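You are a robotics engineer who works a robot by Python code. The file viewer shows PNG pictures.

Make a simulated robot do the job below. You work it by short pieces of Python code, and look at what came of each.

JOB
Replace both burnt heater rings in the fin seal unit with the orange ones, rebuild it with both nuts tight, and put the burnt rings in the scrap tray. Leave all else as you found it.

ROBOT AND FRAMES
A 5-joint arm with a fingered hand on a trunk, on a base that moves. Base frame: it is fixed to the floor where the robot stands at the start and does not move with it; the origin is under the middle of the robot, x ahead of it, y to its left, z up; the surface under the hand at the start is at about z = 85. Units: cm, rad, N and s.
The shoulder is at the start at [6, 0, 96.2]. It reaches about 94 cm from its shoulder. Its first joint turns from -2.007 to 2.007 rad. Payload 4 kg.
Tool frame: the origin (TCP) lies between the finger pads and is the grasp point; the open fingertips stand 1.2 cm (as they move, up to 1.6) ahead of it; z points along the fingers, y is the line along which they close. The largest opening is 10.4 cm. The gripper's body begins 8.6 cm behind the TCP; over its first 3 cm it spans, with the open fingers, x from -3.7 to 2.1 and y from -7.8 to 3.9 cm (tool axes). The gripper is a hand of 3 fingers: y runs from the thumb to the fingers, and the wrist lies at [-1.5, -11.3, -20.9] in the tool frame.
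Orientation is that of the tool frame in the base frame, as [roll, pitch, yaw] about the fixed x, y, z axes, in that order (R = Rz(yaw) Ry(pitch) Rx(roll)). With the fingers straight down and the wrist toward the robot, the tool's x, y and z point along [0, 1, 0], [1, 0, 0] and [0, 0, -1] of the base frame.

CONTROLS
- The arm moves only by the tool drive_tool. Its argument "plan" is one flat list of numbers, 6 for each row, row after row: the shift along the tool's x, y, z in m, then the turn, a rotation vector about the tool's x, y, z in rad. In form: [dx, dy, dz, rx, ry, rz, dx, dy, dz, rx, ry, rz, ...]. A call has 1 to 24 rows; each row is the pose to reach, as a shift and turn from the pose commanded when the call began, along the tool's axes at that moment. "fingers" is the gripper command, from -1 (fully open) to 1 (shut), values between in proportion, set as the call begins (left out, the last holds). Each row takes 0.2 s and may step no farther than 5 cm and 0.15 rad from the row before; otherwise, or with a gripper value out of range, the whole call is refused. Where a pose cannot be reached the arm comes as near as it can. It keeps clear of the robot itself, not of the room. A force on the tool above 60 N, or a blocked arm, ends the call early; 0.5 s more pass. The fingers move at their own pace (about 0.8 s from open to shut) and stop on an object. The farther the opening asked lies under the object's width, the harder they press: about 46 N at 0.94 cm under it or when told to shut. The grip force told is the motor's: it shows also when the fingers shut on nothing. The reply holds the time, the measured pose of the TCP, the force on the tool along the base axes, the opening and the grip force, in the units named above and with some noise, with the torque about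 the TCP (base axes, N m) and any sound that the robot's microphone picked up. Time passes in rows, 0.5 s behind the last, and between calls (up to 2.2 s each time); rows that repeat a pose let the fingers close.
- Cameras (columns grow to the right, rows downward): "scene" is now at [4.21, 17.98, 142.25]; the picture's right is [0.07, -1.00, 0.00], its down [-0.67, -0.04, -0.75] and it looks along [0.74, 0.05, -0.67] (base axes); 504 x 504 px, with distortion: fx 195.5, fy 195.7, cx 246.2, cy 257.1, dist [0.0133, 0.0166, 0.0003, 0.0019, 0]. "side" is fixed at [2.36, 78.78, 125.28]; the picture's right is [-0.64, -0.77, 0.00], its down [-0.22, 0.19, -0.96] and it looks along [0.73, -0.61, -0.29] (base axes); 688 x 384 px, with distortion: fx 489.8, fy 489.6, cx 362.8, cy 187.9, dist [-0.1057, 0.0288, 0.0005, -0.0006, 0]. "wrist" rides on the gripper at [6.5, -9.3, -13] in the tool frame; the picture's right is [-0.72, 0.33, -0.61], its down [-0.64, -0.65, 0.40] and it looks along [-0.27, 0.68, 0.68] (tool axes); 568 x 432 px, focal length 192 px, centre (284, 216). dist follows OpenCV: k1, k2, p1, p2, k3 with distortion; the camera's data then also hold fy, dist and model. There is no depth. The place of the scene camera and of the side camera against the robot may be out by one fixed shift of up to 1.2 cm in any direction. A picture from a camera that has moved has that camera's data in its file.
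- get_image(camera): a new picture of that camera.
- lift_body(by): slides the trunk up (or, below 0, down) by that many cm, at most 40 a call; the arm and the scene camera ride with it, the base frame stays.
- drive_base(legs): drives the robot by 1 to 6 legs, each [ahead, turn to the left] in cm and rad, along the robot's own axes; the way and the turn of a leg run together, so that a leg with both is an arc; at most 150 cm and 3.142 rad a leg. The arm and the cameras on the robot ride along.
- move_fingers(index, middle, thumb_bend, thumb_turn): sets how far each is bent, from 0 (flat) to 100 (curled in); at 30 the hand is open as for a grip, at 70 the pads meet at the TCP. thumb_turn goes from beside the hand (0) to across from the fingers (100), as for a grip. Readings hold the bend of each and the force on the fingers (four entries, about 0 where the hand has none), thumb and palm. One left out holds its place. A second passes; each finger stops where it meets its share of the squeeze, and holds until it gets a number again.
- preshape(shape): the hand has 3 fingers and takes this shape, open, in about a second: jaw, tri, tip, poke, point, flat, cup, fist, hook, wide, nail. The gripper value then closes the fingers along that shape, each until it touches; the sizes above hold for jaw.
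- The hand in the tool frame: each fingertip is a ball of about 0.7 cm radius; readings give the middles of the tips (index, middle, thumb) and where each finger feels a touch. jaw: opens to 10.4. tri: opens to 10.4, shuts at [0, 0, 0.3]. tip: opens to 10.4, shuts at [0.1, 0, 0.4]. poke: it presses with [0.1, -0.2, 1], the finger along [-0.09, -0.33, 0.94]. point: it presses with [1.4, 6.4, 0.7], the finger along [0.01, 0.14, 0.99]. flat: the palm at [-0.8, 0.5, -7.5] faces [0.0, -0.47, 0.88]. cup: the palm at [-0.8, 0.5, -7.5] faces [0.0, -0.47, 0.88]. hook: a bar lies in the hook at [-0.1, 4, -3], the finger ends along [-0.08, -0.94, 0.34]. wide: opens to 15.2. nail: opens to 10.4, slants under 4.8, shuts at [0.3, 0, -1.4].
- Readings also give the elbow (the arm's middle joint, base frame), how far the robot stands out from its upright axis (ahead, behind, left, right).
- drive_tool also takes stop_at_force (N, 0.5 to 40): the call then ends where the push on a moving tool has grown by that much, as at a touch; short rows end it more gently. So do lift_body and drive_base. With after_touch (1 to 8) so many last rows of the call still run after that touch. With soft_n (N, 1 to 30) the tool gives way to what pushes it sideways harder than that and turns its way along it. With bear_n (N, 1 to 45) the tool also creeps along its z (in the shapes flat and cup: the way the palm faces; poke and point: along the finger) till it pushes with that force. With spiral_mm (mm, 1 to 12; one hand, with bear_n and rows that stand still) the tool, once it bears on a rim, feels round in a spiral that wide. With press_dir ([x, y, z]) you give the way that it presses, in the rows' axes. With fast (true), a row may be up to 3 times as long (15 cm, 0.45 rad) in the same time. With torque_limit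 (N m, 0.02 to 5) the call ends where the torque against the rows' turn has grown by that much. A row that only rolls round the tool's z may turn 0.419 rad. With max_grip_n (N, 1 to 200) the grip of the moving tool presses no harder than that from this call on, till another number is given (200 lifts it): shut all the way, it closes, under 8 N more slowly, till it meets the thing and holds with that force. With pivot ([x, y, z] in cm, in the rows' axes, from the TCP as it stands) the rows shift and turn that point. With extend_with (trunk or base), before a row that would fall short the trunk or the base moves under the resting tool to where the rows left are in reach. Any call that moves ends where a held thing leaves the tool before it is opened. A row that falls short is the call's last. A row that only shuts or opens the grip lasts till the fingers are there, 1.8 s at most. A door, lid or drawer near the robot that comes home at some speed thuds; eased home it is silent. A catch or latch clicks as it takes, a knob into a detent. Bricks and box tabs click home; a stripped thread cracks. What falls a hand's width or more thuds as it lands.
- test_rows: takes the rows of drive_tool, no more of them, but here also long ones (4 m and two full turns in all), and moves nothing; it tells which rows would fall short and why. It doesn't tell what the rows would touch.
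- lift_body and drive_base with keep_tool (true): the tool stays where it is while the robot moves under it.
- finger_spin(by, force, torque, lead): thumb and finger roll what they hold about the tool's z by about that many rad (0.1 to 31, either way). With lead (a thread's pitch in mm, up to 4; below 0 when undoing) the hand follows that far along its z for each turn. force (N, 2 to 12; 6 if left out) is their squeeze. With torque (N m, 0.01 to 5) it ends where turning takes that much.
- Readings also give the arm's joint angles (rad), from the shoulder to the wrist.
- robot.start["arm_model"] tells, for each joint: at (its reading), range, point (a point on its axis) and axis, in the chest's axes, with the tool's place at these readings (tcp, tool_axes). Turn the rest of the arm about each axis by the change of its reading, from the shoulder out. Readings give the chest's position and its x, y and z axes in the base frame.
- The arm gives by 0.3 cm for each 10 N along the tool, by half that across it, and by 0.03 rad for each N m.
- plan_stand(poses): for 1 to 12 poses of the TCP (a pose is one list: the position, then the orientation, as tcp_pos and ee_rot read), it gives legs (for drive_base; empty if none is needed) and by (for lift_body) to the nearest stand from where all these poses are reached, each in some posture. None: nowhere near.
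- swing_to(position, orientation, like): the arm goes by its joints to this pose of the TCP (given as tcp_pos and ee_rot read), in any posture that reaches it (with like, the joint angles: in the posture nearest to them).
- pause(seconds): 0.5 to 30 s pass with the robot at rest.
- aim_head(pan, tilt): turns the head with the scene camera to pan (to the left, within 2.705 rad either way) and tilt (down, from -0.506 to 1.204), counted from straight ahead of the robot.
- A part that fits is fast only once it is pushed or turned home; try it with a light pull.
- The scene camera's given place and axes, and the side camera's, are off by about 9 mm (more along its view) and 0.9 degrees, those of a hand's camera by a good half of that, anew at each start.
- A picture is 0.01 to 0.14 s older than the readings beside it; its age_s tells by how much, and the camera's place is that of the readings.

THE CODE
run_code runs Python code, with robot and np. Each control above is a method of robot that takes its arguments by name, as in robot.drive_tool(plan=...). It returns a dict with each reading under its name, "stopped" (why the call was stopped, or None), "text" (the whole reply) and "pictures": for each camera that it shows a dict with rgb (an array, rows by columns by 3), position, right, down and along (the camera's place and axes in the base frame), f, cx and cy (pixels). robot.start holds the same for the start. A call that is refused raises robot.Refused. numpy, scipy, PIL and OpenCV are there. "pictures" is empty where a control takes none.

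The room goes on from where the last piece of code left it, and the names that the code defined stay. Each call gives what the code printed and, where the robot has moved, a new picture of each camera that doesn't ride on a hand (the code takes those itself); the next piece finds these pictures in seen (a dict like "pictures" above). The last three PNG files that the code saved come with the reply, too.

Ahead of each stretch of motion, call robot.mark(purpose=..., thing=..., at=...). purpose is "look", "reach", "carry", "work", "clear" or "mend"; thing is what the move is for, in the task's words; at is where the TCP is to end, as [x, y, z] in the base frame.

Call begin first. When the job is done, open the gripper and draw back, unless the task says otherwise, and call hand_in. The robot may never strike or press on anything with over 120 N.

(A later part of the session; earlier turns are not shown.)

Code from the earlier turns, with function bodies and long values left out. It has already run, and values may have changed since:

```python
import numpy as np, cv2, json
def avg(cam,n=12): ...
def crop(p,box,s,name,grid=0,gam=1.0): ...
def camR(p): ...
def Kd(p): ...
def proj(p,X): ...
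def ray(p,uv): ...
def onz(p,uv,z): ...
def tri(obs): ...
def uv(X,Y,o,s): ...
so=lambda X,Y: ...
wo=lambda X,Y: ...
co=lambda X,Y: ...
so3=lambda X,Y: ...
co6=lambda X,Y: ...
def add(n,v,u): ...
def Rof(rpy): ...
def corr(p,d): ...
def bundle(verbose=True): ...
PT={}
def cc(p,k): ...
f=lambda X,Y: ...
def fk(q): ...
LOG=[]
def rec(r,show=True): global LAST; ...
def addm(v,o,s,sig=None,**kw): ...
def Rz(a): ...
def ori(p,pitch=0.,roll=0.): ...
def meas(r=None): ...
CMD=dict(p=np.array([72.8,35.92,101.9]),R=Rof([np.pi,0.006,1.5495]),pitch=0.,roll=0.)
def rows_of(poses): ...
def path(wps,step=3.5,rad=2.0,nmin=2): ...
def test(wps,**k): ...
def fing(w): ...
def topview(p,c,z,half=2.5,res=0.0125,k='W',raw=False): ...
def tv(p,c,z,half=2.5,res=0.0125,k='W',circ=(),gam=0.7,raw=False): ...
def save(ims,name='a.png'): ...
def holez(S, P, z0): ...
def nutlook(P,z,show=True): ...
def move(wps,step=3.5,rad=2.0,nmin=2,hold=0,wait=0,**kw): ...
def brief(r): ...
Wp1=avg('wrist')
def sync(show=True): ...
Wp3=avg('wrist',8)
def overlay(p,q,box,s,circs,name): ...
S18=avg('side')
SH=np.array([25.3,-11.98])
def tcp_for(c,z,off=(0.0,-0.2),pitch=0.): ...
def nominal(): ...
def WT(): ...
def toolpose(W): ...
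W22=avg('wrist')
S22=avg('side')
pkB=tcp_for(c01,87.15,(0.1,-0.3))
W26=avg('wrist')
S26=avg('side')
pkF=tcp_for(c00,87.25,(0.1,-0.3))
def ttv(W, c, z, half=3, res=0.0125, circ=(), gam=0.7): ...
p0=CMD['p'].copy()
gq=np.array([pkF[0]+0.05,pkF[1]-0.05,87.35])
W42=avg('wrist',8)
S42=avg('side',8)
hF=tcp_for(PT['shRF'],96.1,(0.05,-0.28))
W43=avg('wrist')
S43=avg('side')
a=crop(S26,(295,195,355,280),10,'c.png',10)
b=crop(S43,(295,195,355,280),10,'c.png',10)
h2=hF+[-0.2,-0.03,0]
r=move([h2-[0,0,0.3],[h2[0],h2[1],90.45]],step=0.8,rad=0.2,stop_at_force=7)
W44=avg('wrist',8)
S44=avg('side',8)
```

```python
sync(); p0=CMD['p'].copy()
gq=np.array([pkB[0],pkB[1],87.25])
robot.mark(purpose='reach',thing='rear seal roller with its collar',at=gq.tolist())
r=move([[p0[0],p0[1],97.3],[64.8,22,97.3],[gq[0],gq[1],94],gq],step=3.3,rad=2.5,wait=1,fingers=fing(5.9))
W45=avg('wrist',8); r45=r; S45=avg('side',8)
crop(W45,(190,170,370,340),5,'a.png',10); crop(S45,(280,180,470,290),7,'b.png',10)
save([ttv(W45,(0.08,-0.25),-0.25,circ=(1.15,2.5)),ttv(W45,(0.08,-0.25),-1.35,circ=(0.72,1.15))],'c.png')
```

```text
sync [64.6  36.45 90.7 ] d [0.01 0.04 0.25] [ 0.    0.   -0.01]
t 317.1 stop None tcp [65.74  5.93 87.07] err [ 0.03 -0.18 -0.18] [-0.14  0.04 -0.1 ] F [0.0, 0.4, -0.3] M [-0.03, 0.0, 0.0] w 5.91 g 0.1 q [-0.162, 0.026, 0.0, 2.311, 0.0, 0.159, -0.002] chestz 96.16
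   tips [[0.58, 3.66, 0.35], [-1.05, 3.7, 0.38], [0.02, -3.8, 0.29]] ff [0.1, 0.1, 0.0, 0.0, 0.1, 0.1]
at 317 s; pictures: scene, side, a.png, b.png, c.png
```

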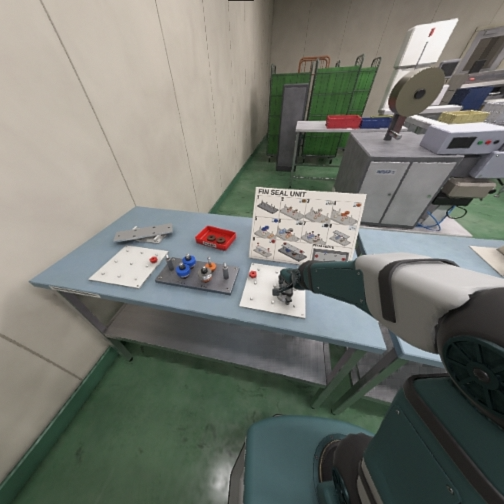

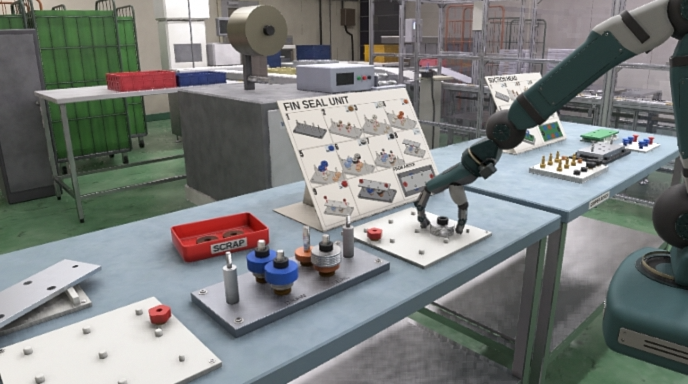

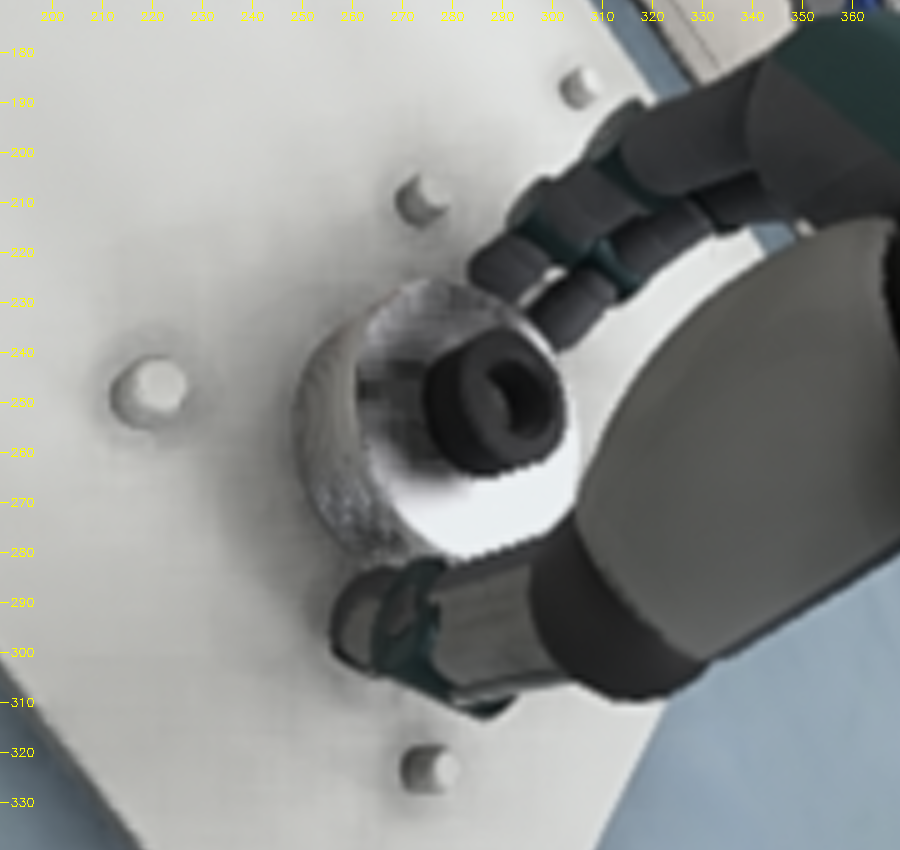

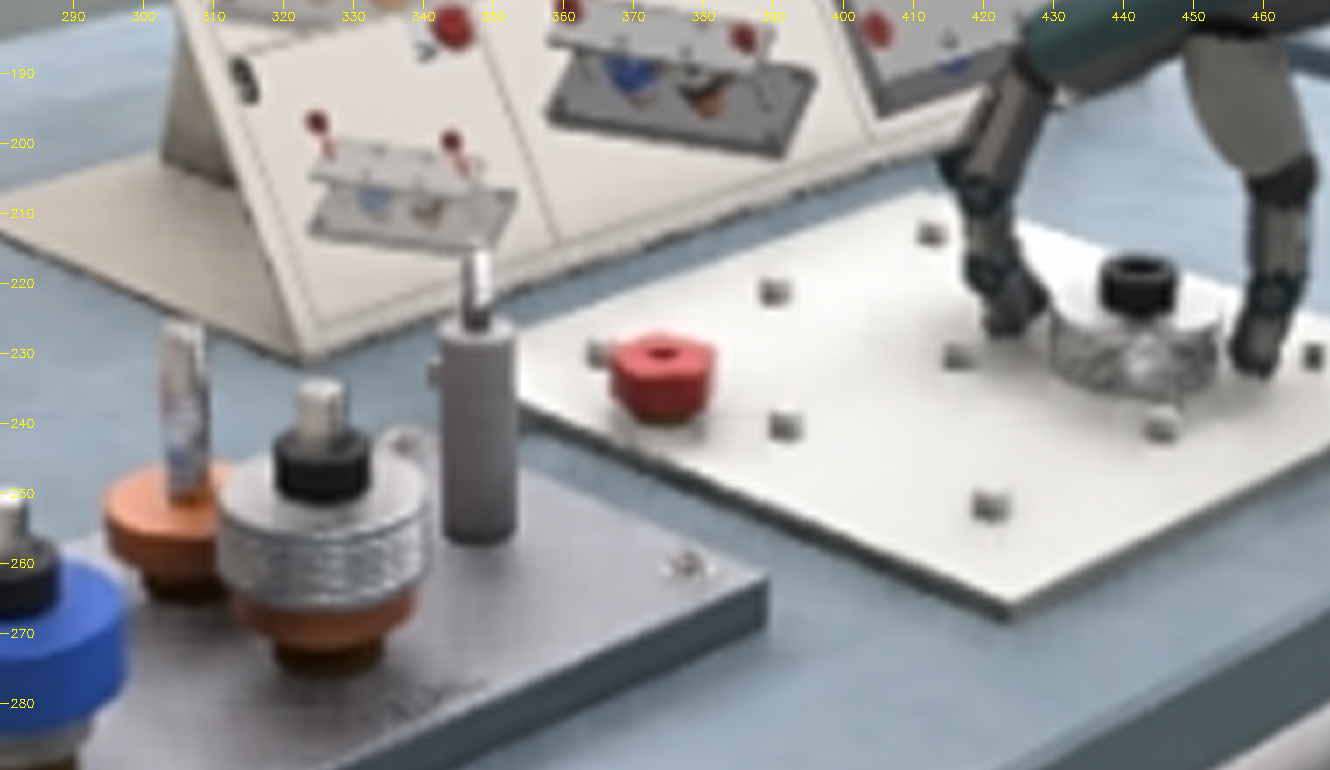

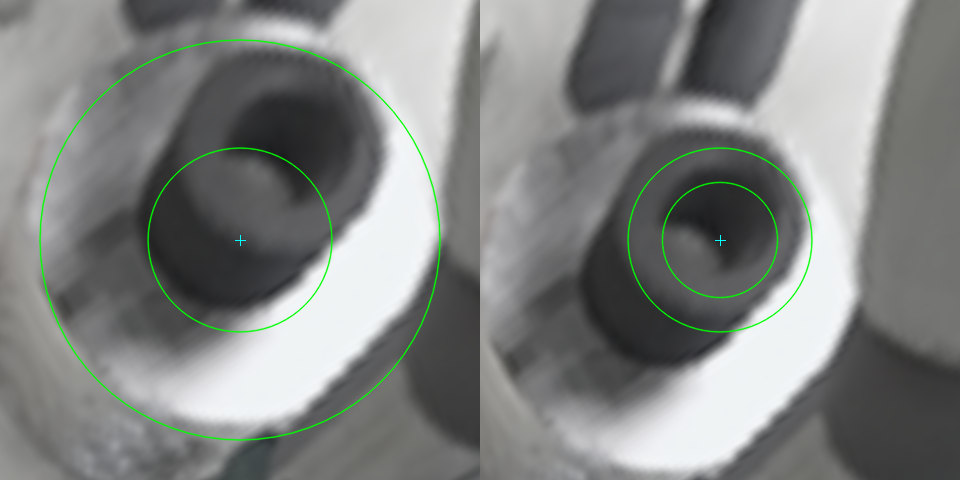

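```python
r=move([gq],nmin=1,step=5,fingers=1,max_grip_n=25)
hB=tcp_for(PT['shRB'],95.8,(0.1,-0.2))+[-0.08,0,0]
robot.mark(purpose='carry',thing='rear seal roller with its collar',at=[float(hB[0]),float(hB[1]),90.4])
if r['gripper_width']>3.0:
    r=move([gq+[0,0,7.5],[67.6,21,97.7],[hB[0],hB[1],97.7],hB],step=2.6,rad=2.5,wait=1,hold=1)
W46=avg('wrist'); S46=avg('side'); r46=r
a=crop(W22,(200,190,330,320),5,'b.png',10);b=crop(W46,(200,190,330,320),5,'b.png',10); save([a,b],'b.png')
a=crop(S22,(275,190,335,275),10,'c.png',10);b=crop(S46,(275,190,335,275),10,'c.png',10); save([a,b],'c.png')
save([ttv(W46,(0.1,-0.2),-0.55,circ=(1.15,2.5)),ttv(W46,(0.1,-0.2),-1.65,circ=(0.72,1.15)),ttv(W46,(0.1,-0.2),95.75-89.0,circ=(0.6,2.15))])
```

```text
t 318.6 stop None tcp [65.76  5.96 87.1 ] err [ 0.05 -0.15 -0.15] [-0.14  0.04 -0.1 ] F [0.0, -0.9, 0.7] M [0.01, -0.01, 0.03] w 3.97 g 24.8 q [-0.164, 0.026, 0.0, 2.311, 0.0, 0.161, -0.002] chestz 96.16
   tips [[0.54, 2.46, 0.4], [-1.08, 2.21, 0.39], [0.03, -3.32, 0.29]] ff [9.4, 3.1, 0.1, 0.0, 12.5, 0.0]
   >> mean force: [0.21, -0.05, 0.12]
   >> touch: [[0.57, 1.99, 0.43], [-0.84, 1.7, 0.36], [0.02, -2.81, 0.34]]
t 322.8 stop None tcp [70.03 36.69 95.78] err [ 0.04  0.02 -0.02] [-0.23  0.14  0.01] F [0.8, -0.8, -3.2] M [-0.01, -0.06, -0.01] w 3.37 g 25.0 q [-0.585, 0.504, 0.0, 1.379, 0.0, 0.616, -0.002] chestz 96.16
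   tips [[0.54, 2.46, 0.4], [-1.14, 2.1, 0.38], [0.01, -3.29, 0.28]] ff [17.3, 8.3, 0.0, 0.0, 24.7, 0.0]
   >> touch: [[0.58, 2.15, 0.38], [-0.89, 1.64, 0.39], [0.16, -2.82, 0.3]]
at 323 s; pictures: scene, side, b.png, c.png, a.png
```

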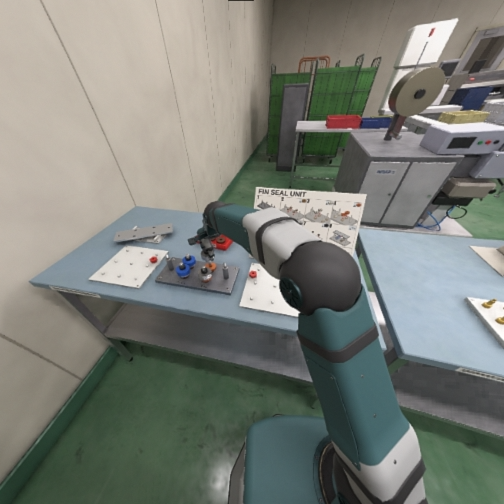

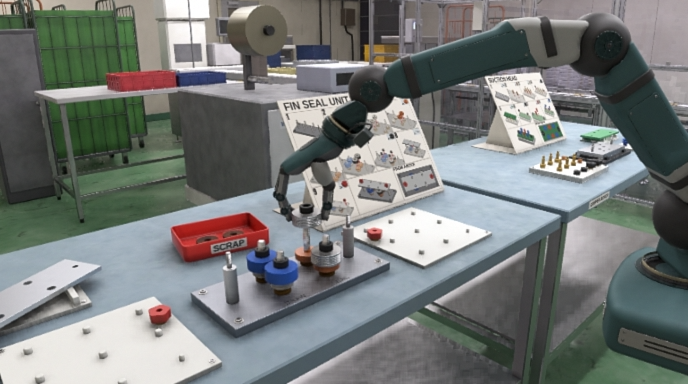

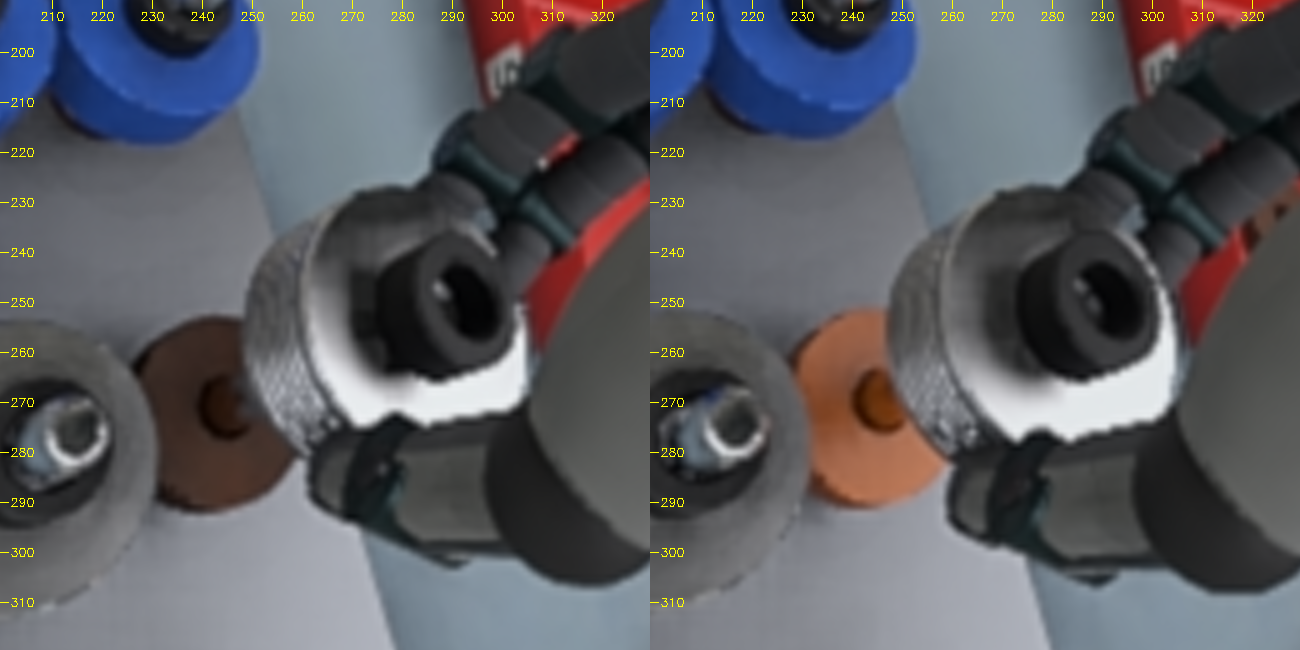

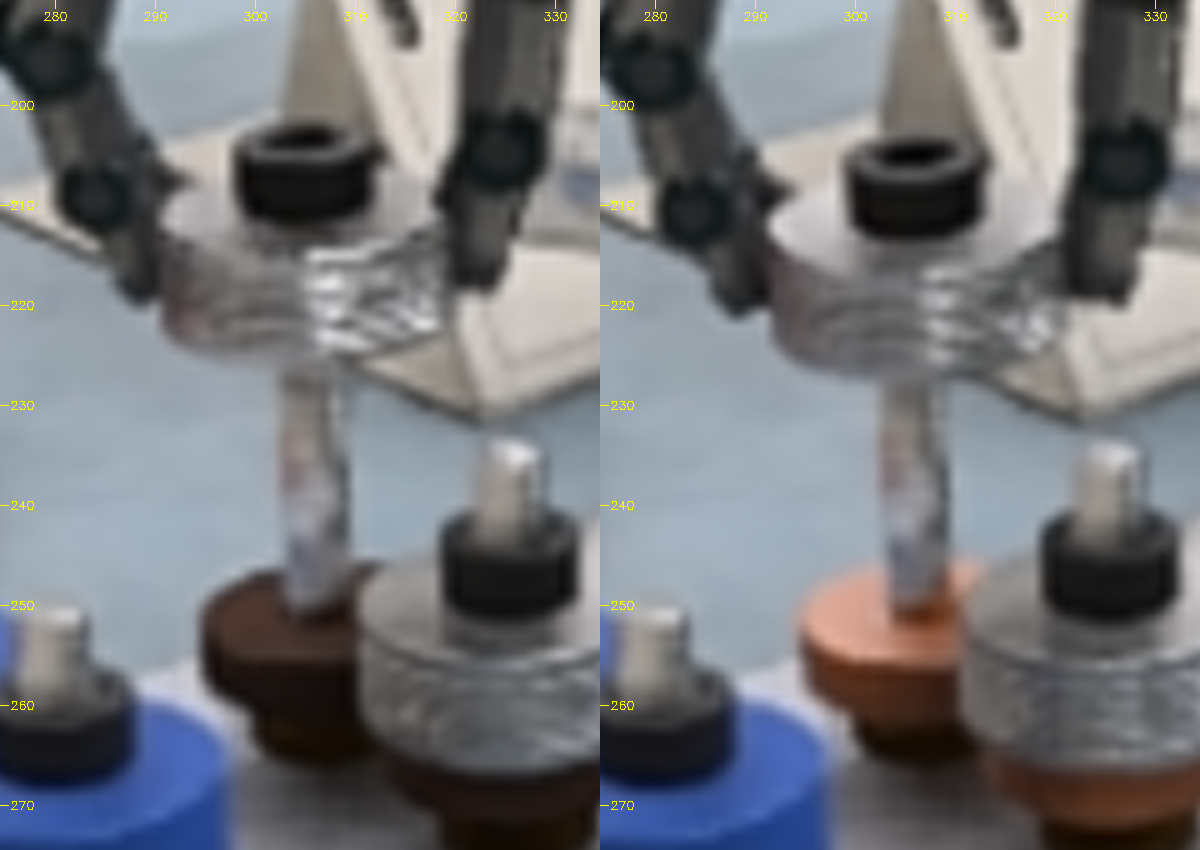

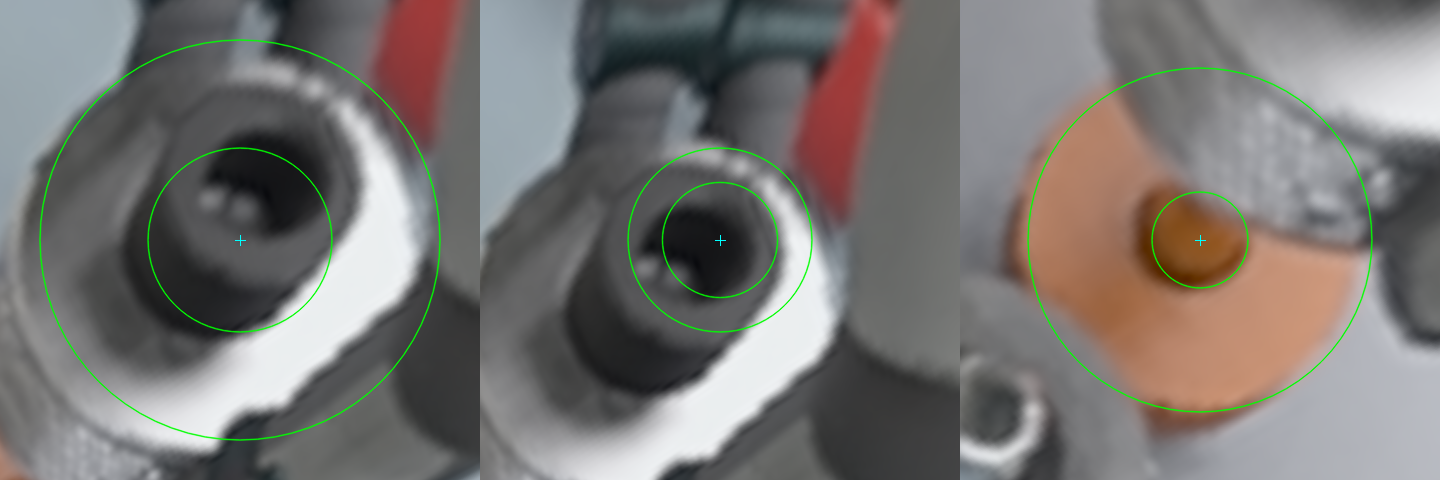

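```python
h2=hB+[0.22,0.04,0]
r=move([h2-[0,0,0.3],[h2[0],h2[1],90.2]],step=0.8,rad=0.2,stop_at_force=7)
W47=avg('wrist',8); S47=avg('side',8)
crop(W47,(190,170,370,340),5,'a.png',10); crop(S47,(275,200,355,290),10,'b.png',10)
```

```text
t 325.6 stop None tcp [70.14 36.72 90.4 ] err [-0.07  0.01  0.2 ] [-0.06 -0.02  0.12] F [2.3, -0.6, 1.3] M [0.01, -0.03, -0.01] w 3.36 g 24.3 q [-0.585, 0.555, 0.0, 1.454, 0.0, 0.487, -0.002] chestz 96.17
   tips [[0.54, 2.46, 0.4], [-1.14, 2.1, 0.38], [-0.18, -3.31, 0.37]] ff [18.0, 10.0, 0.0, 0.1, 24.9, 0.1]
   >> touch: [[0.54, 2.18, 0.39], [-1.03, 1.64, 0.37], [-0.1, -2.84, 0.26]]
at 326 s; pictures: scene, side, a.png, b.png
```

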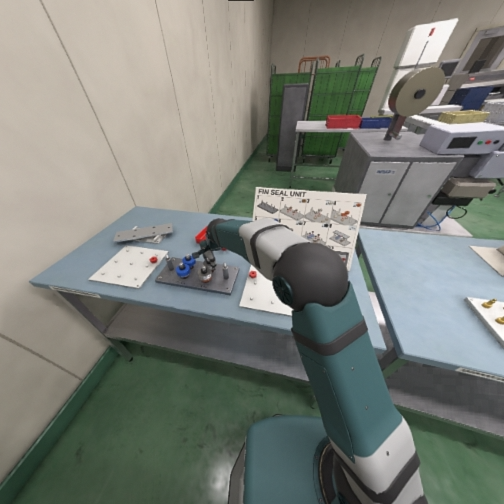

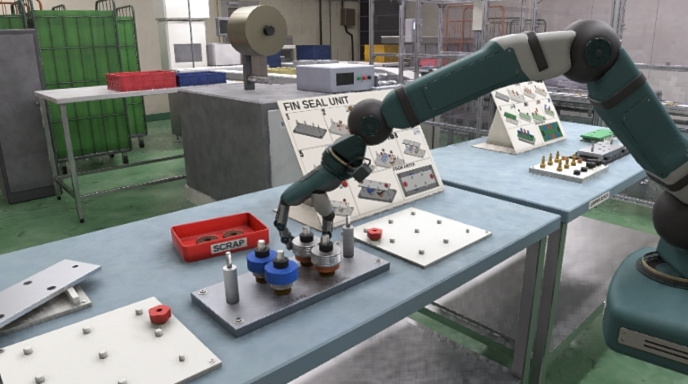

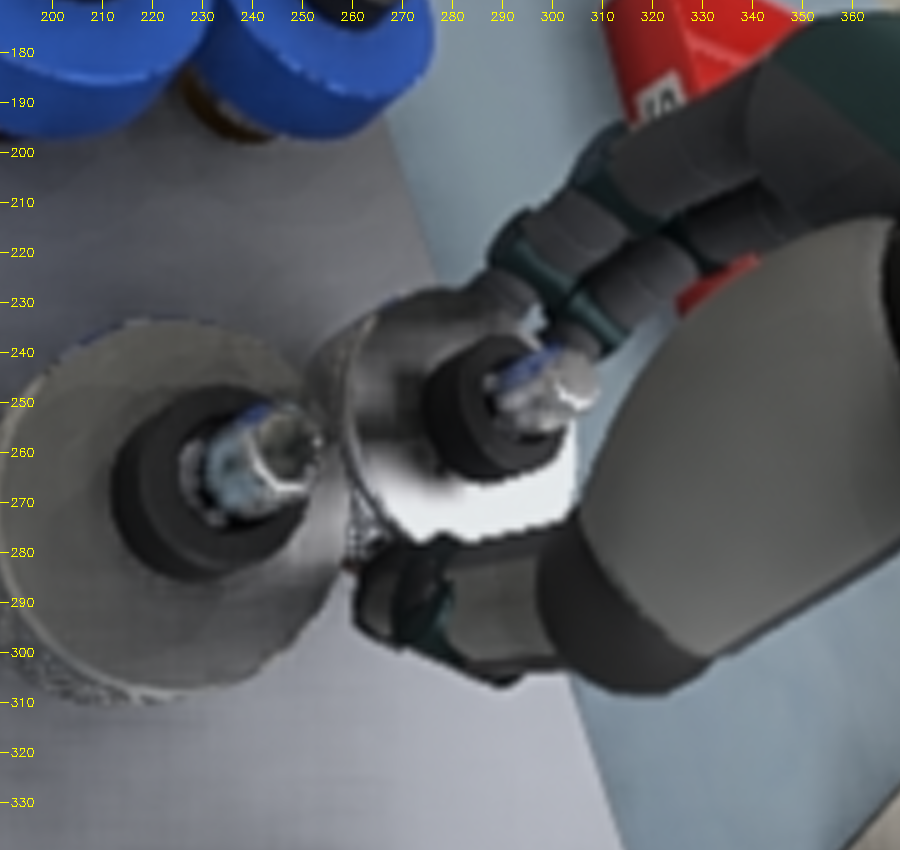

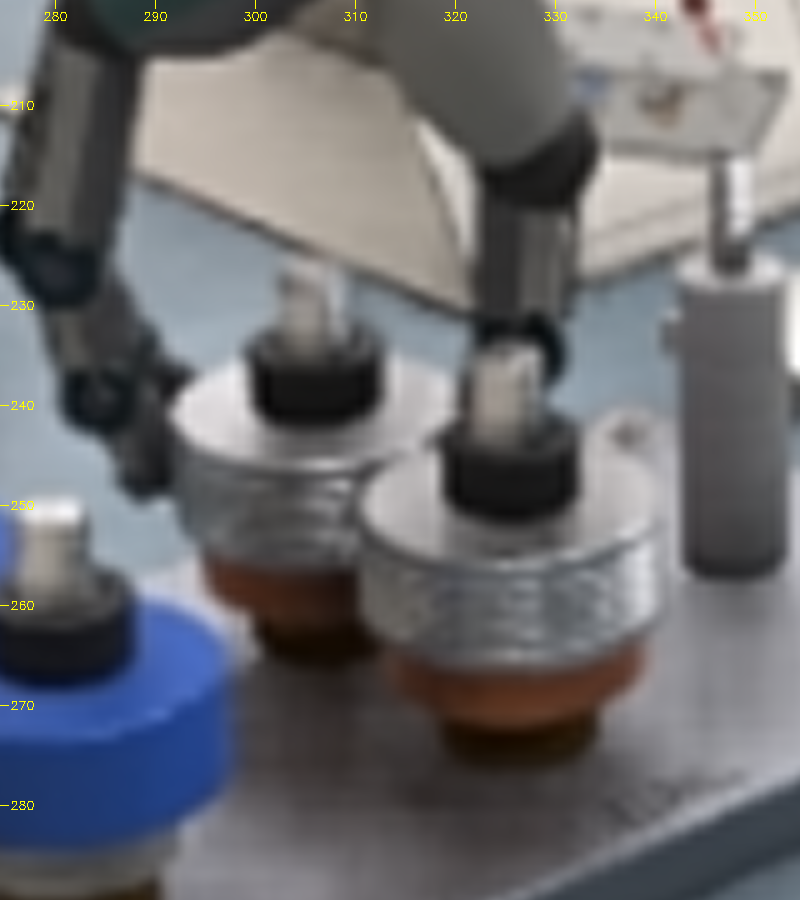

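```python
p0=CMD['p'].copy(); u=(p0[:2]-SH)/np.linalg.norm(p0[:2]-SH); e=np.r_[SH+48*u,100]
robot.mark(purpose='clear',thing='rear seal roller with its collar',at=e.tolist())
r=move([[p0[0],p0[1],98.5],e],step=3.3,rad=3,wait=1,fingers=fing(5.9))
W48=avg('wrist',8); S48=avg('side')
a=crop(S18,(235,205,365,300),5,'a.png',10);b=crop(S48,(235,205,365,300),5,'a.png',10); save([a,b],'a.png')
bb=np.array([l['robot x, y, heading'] for l in LOG[-25:]]); cb=np.array([l['chest position'] for l in LOG[-25:]]); print(bb.mean(0),bb.std(0),cb.mean(0),cb.std(0))
ia=[l for l in LOG if 9<l['t']<213]; print(np.mean([l['robot x, y, heading'] for l in ia],0),np.mean([l['chest position'] for l in ia],0))
```

```text
t 329.3 stop None tcp [57.89 23.29 99.83] err [ 0.05 -0.01 -0.17] [-0.1  -0.06 -0.19] F [-0.2, -0.4, 0.1] M [-0.02, 0.0, 0.04] w 5.86 g 0.1 q [-0.574, -0.047, 0.0, 1.991, 0.0, 0.552, -0.002] chestz 96.16
   tips [[0.61, 3.69, 0.38], [-1.09, 3.66, 0.43], [0.04, -3.79, 0.33]] ff [0.0, 0.0, 0.0, 0.1, 0.0, 0.1]
[ 19.25 -13.4    0.22] [0.00000000e+00 1.77635684e-15 0.00000000e+00] [ 19.5788 -13.2152  96.1864] [0.06754672 0.03275607 0.03272675]
[ 1.6391e+01  3.5750e+01 -1.2000e-02] [16.31233333 36.133      96.203     ]
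at 329 s; pictures: scene, side, a.png
```

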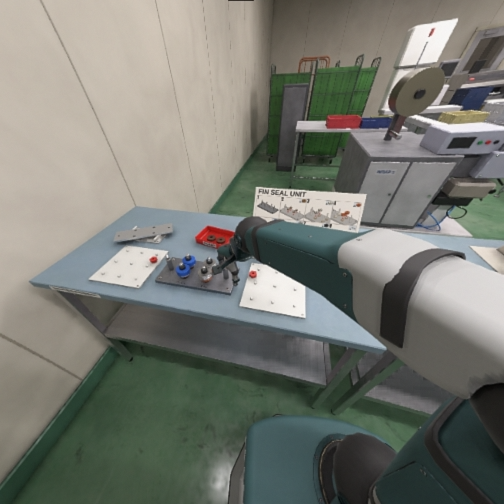

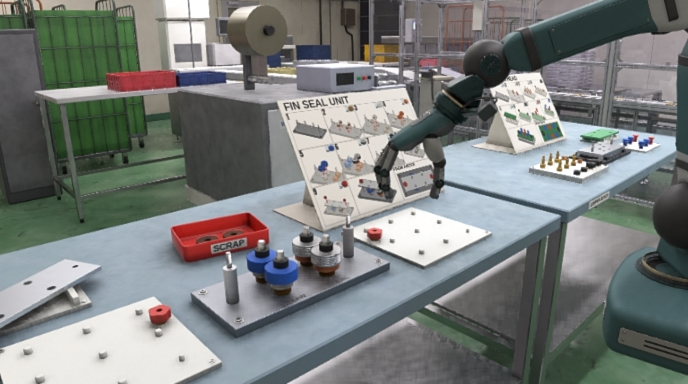

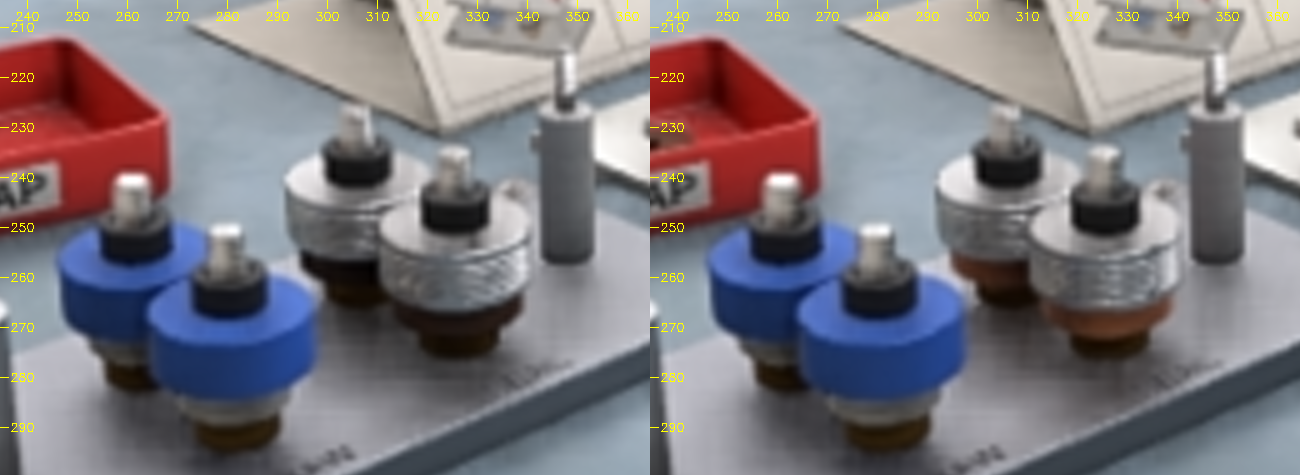

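```python
robot.mark(purpose='reach',thing='top plate',at=[61.6,63.4,100])
tgt=np.array([16.39,35.75]); x,y,h0=LAST['robot x, y, heading']; d=tgt-[x,y]; h=np.arctan2(d[1],d[0])
r=rec(robot.drive_base(legs=[[0,float(h-h0)]]),False); print(r['robot x, y, heading'],r['stopped'])
x,y,h0=r['robot x, y, heading']; d=tgt-[x,y]; e=np.arctan2(d[1],d[0])-h0; print(e)
r=rec(robot.drive_base(legs=[[float(np.linalg.norm(d)),float(2*e)]]),False); print(r['robot x, y, heading'],r['stopped'],r['chest position'])
```

```text
[19.58, -13.4, 1.631] None
0.00460877955532335
[16.61, 36.92, 1.634] None [16.43, 36.84, 96.11]
at 336 s; pictures: scene, side
```

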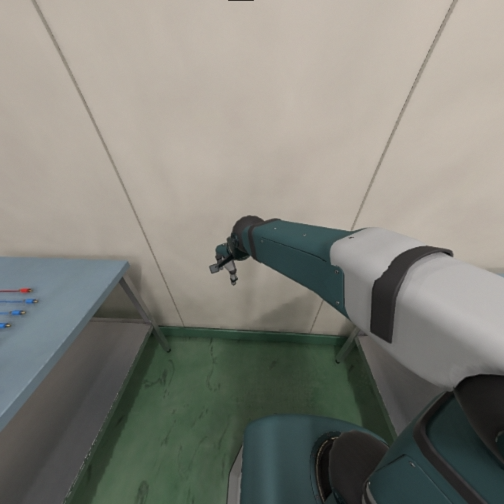

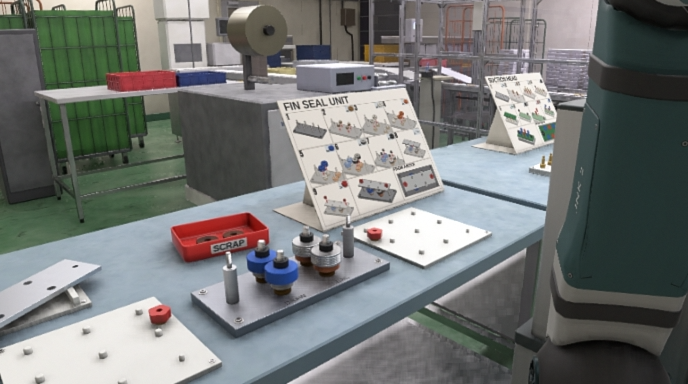

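```python
robot.mark(purpose='reach',thing='top plate',at=[66.6,55,100])
pB=CMD['p'].copy(); RBc=CMD['R'].copy(); offS=RBc.T@(pB-np.r_[SH,pB[2]])
r=rec(robot.drive_base(legs=[[0,-1.804]]),False); print(r['robot x, y, heading'],r['stopped'],r['chest position'],r['tcp_pos'],r['ee_rot'],r['joint angles'])
sync(); SHn=(CMD['p']-CMD['R']@offS)[:2]; print(offS,SHn)
W49=avg('wrist'); S49=avg('side'); r49=r
crop(W49,(60,40,460,432),3,'a.png',20)
```

```text
[16.16, 36.91, -0.182] None [16.45, 36.87, 96.11] [65.78, 55.56, 99.91] [-3.141, 0.0, 1.966] [-0.574, -0.049, 0.0, 1.99, 0.0, 0.553, 0.0]
sync [ 65.98  55.6  100.01] d [8.14e+00 3.23e+01 1.00e-02] [-3.000e-02 -2.000e-02 -2.296e+01]
[ 1.5        47.97655678  0.        ] [22.25395257 35.80756468]
at 341 s; pictures: scene, side, a.png
```

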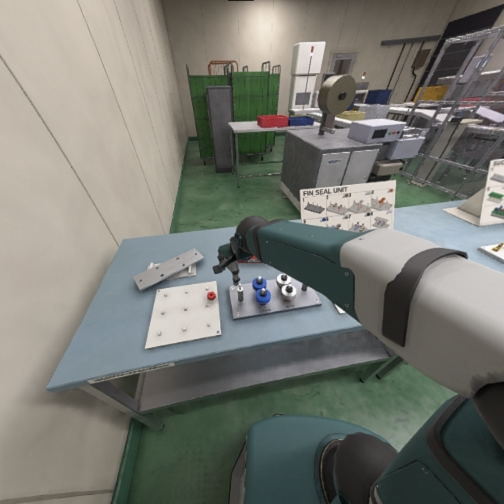

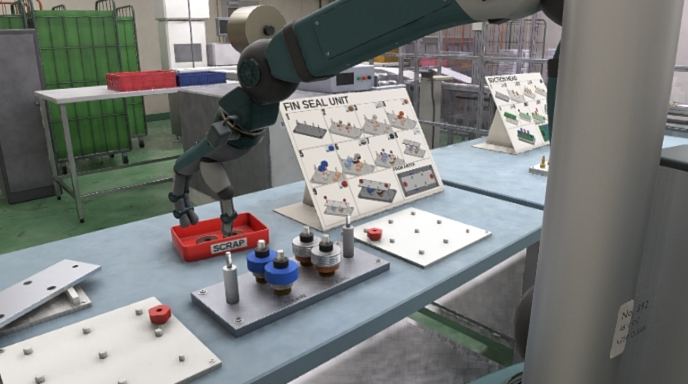

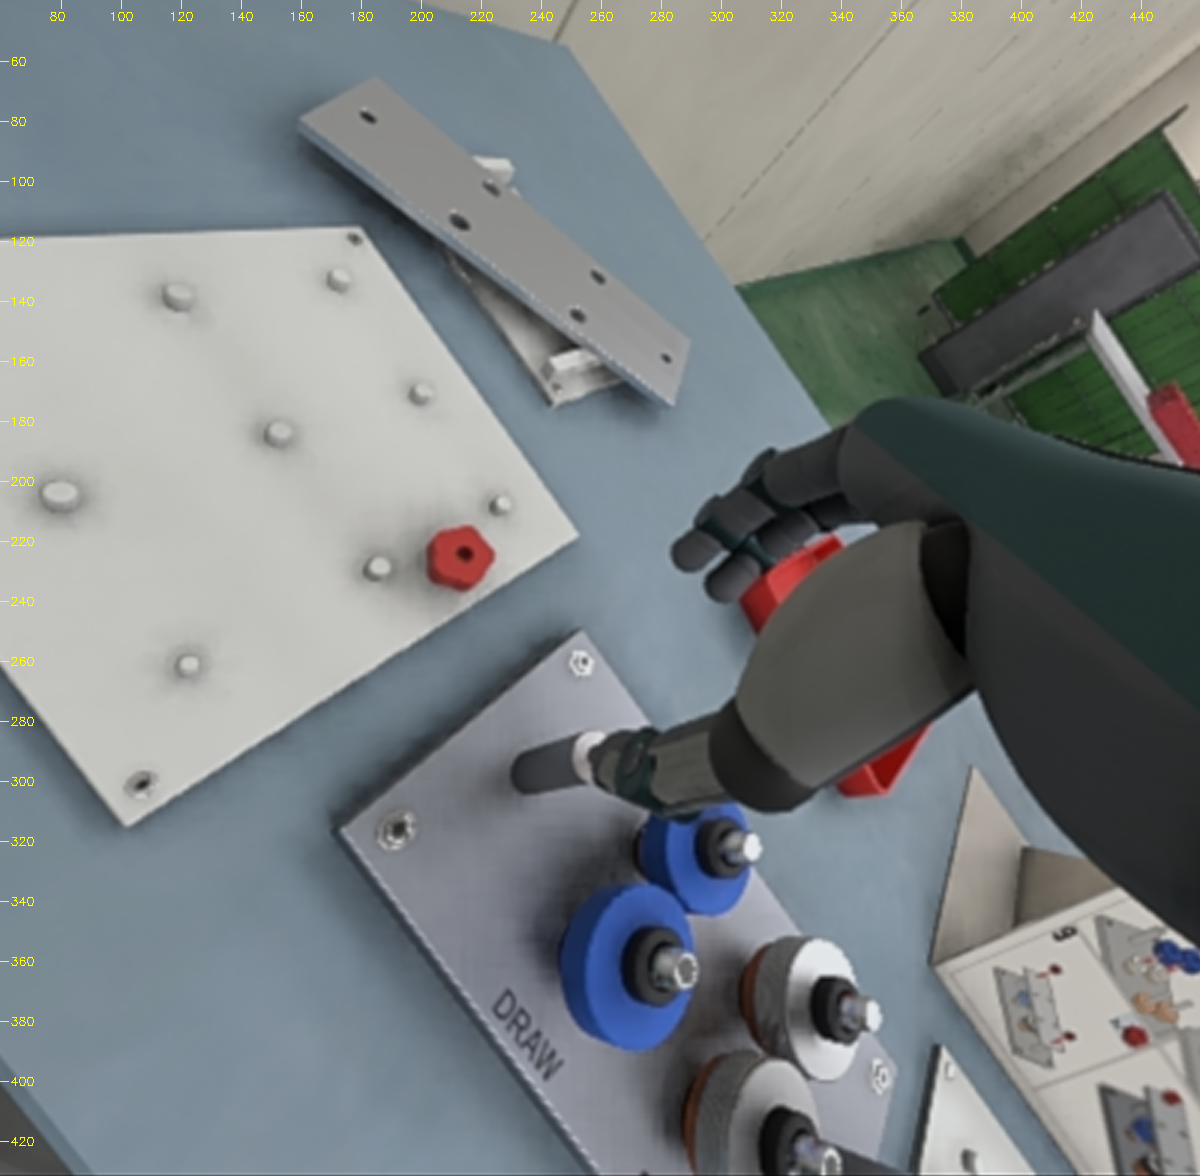

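```python
SH=SHn.copy()
gP=np.array([85.13,79.98,87.65])
robot.mark(purpose='reach',thing='top plate',at=gP.tolist())
r=move([[gP[0],gP[1],96.5],gP],step=3.3,rad=5,fingers=-0.95)
W50=avg('wrist'); S50=avg('side'); r50=r
a=crop(Wp3,(80,110,400,400),2.4,'a.png',20);b=crop(W50,(80,110,400,400),2.4,'a.png',20); save([a,b],'a.png')
d=np.clip(np.dstack([Wp3['rgb'].mean(2),W50['rgb'].mean(2),W50['rgb'].mean(2)]),0,255); crop(d,(80,110,400,400),4,'b.png',20);
```

```text
t 343.9 stop None tcp [85.13 79.99 87.57] err [ 0.    0.01 -0.08] [ 0.03  0.27 -0.15] F [-0.3, 0.6, 0.9] M [0.0, 0.02, 0.01] w 9.68 g 0.1 q [-0.773, 0.962, 0.0, 0.827, 0.0, 0.71, 0.003] chestz 96.11
   tips [[0.7, 5.57, 0.43], [-1.16, 5.59, 0.35], [0.04, -5.95, 0.28]] ff [0.1, 0.0, 0.0, 0.1, 0.0, 0.0]
at 344 s; pictures: scene, side, a.png, b.png
```

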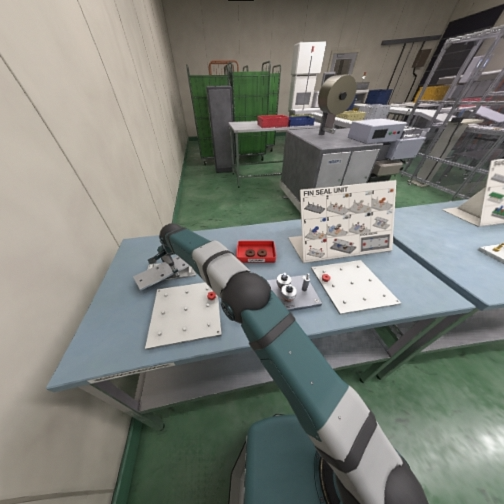

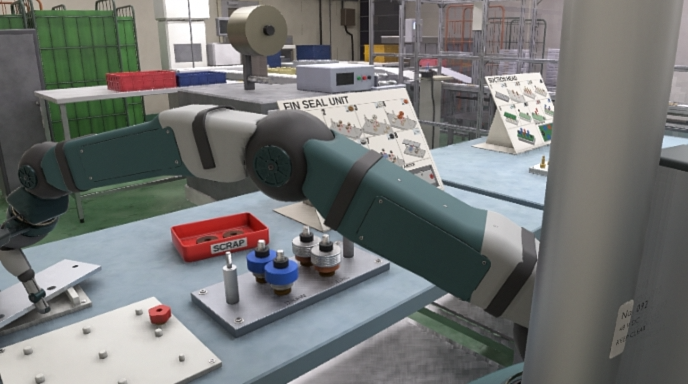

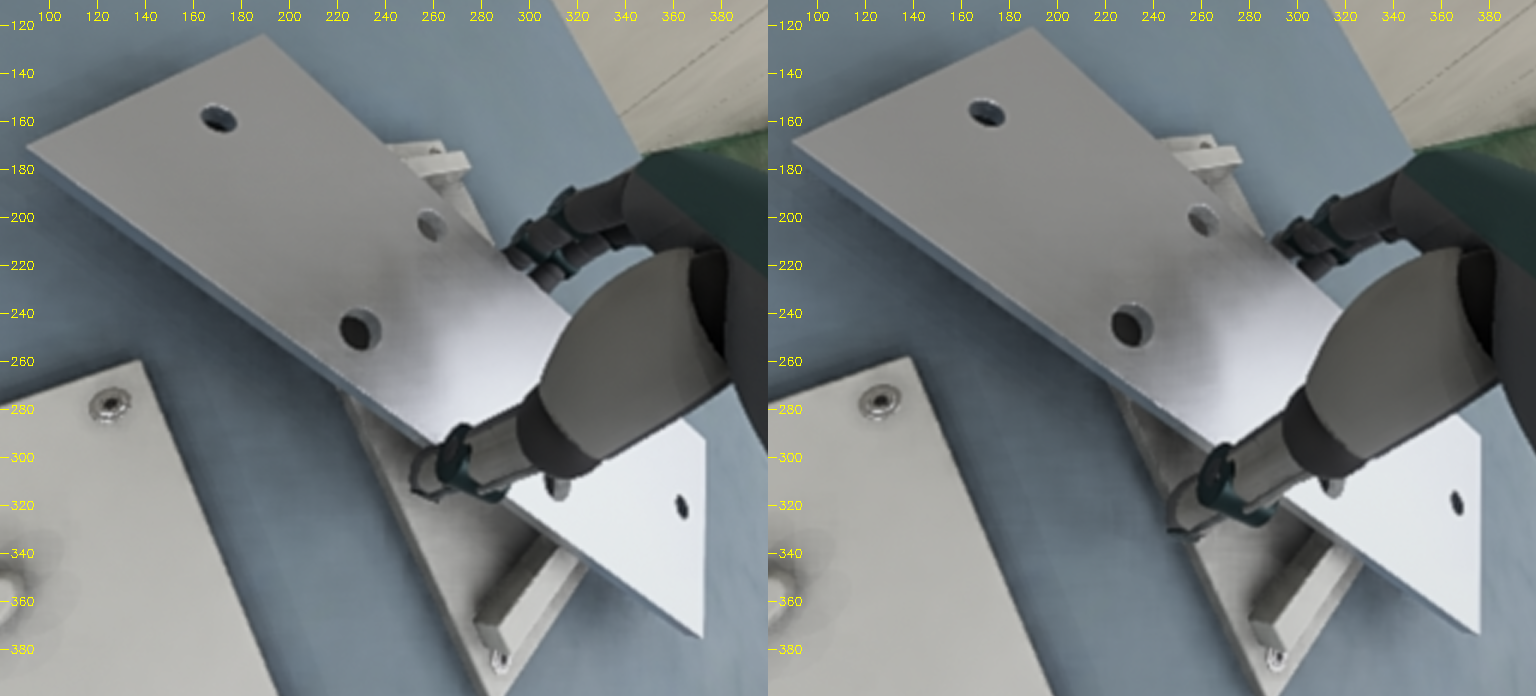

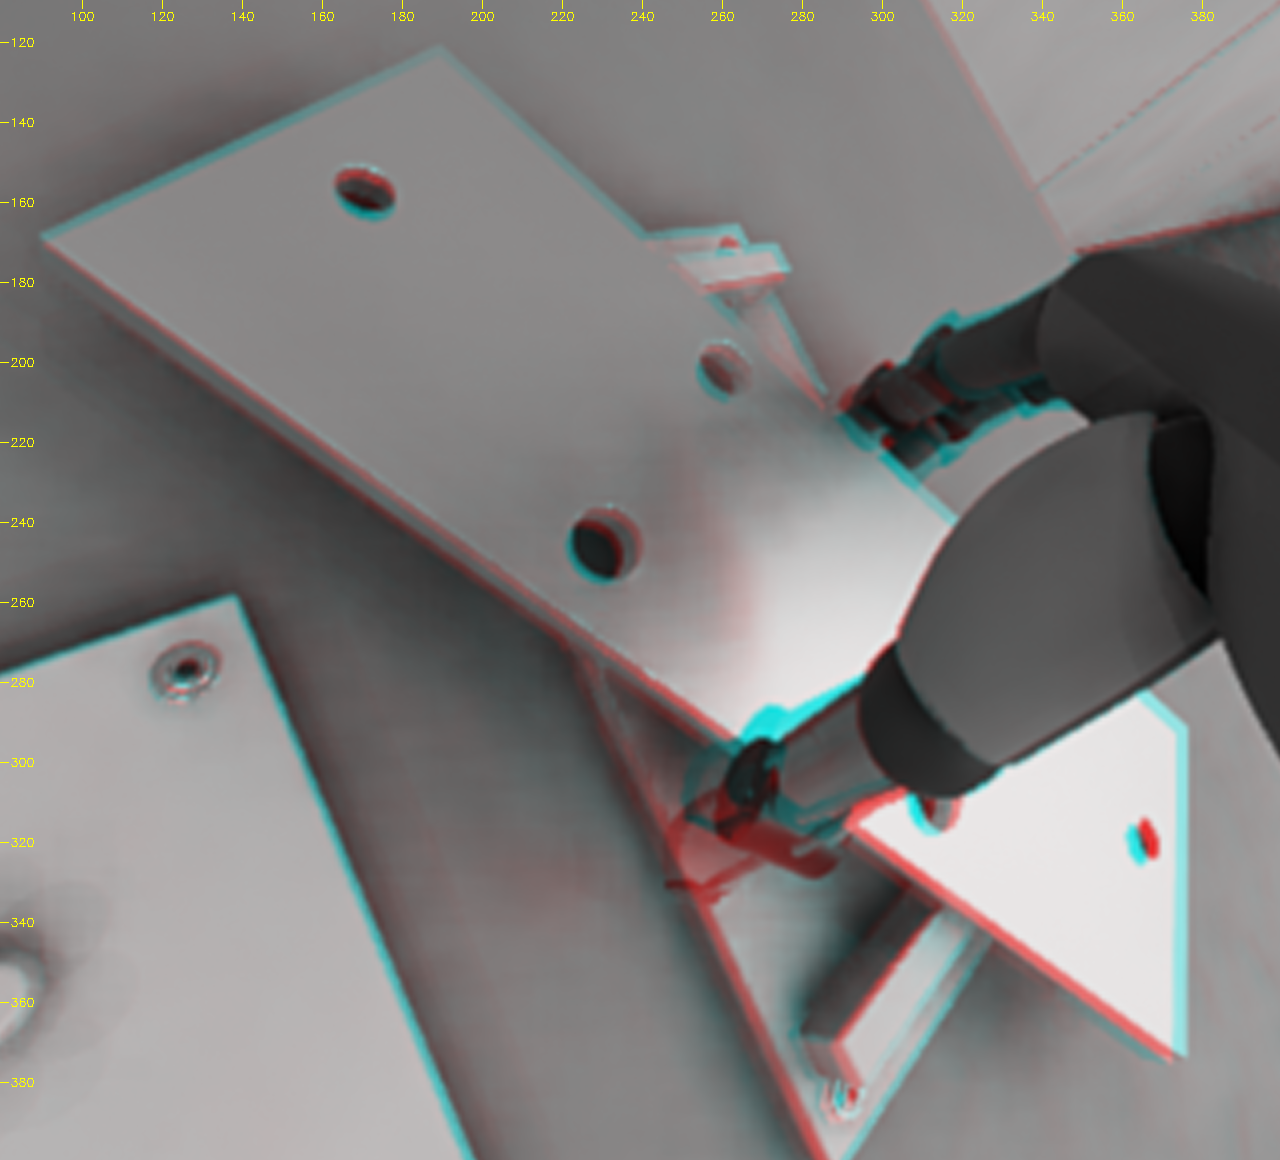

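```python
r=move([gP+[0,0,0.27]],nmin=1,step=5,hold=7,fingers=1,max_grip_n=40)
W51=avg('wrist'); r51=r
d=np.clip(np.dstack([Wp1['rgb'].mean(2),W51['rgb'].mean(2),W51['rgb'].mean(2)]),0,255); crop(d,(80,110,400,400),4,'b.png',20);
```

```text
t 345.7 stop None tcp [85.09 80.03 87.8 ] err [-0.04  0.05 -0.12] [ 0.04  0.35 -0.27] F [-0.4, -1.6, 1.8] M [-0.01, 0.07, -0.02] w 8.49 g 40.6 q [-0.773, 0.965, 0.0, 0.812, 0.0, 0.724, 0.005] chestz 96.11
   tips [[0.57, 4.8, 0.61], [-1.14, 4.72, 0.39], [0.06, -4.39, 0.4]] ff [21.9, 15.3, 0.0, 0.1, 38.4, 0.1]
   >> mean force: [-0.43, -0.86, 0.41]
   >> touch: [[0.65, 4.43, -0.1], [-1.12, 4.27, 0.46], [-0.03, -3.98, 0.19]]
at 346 s; pictures: scene, side, b.png
```

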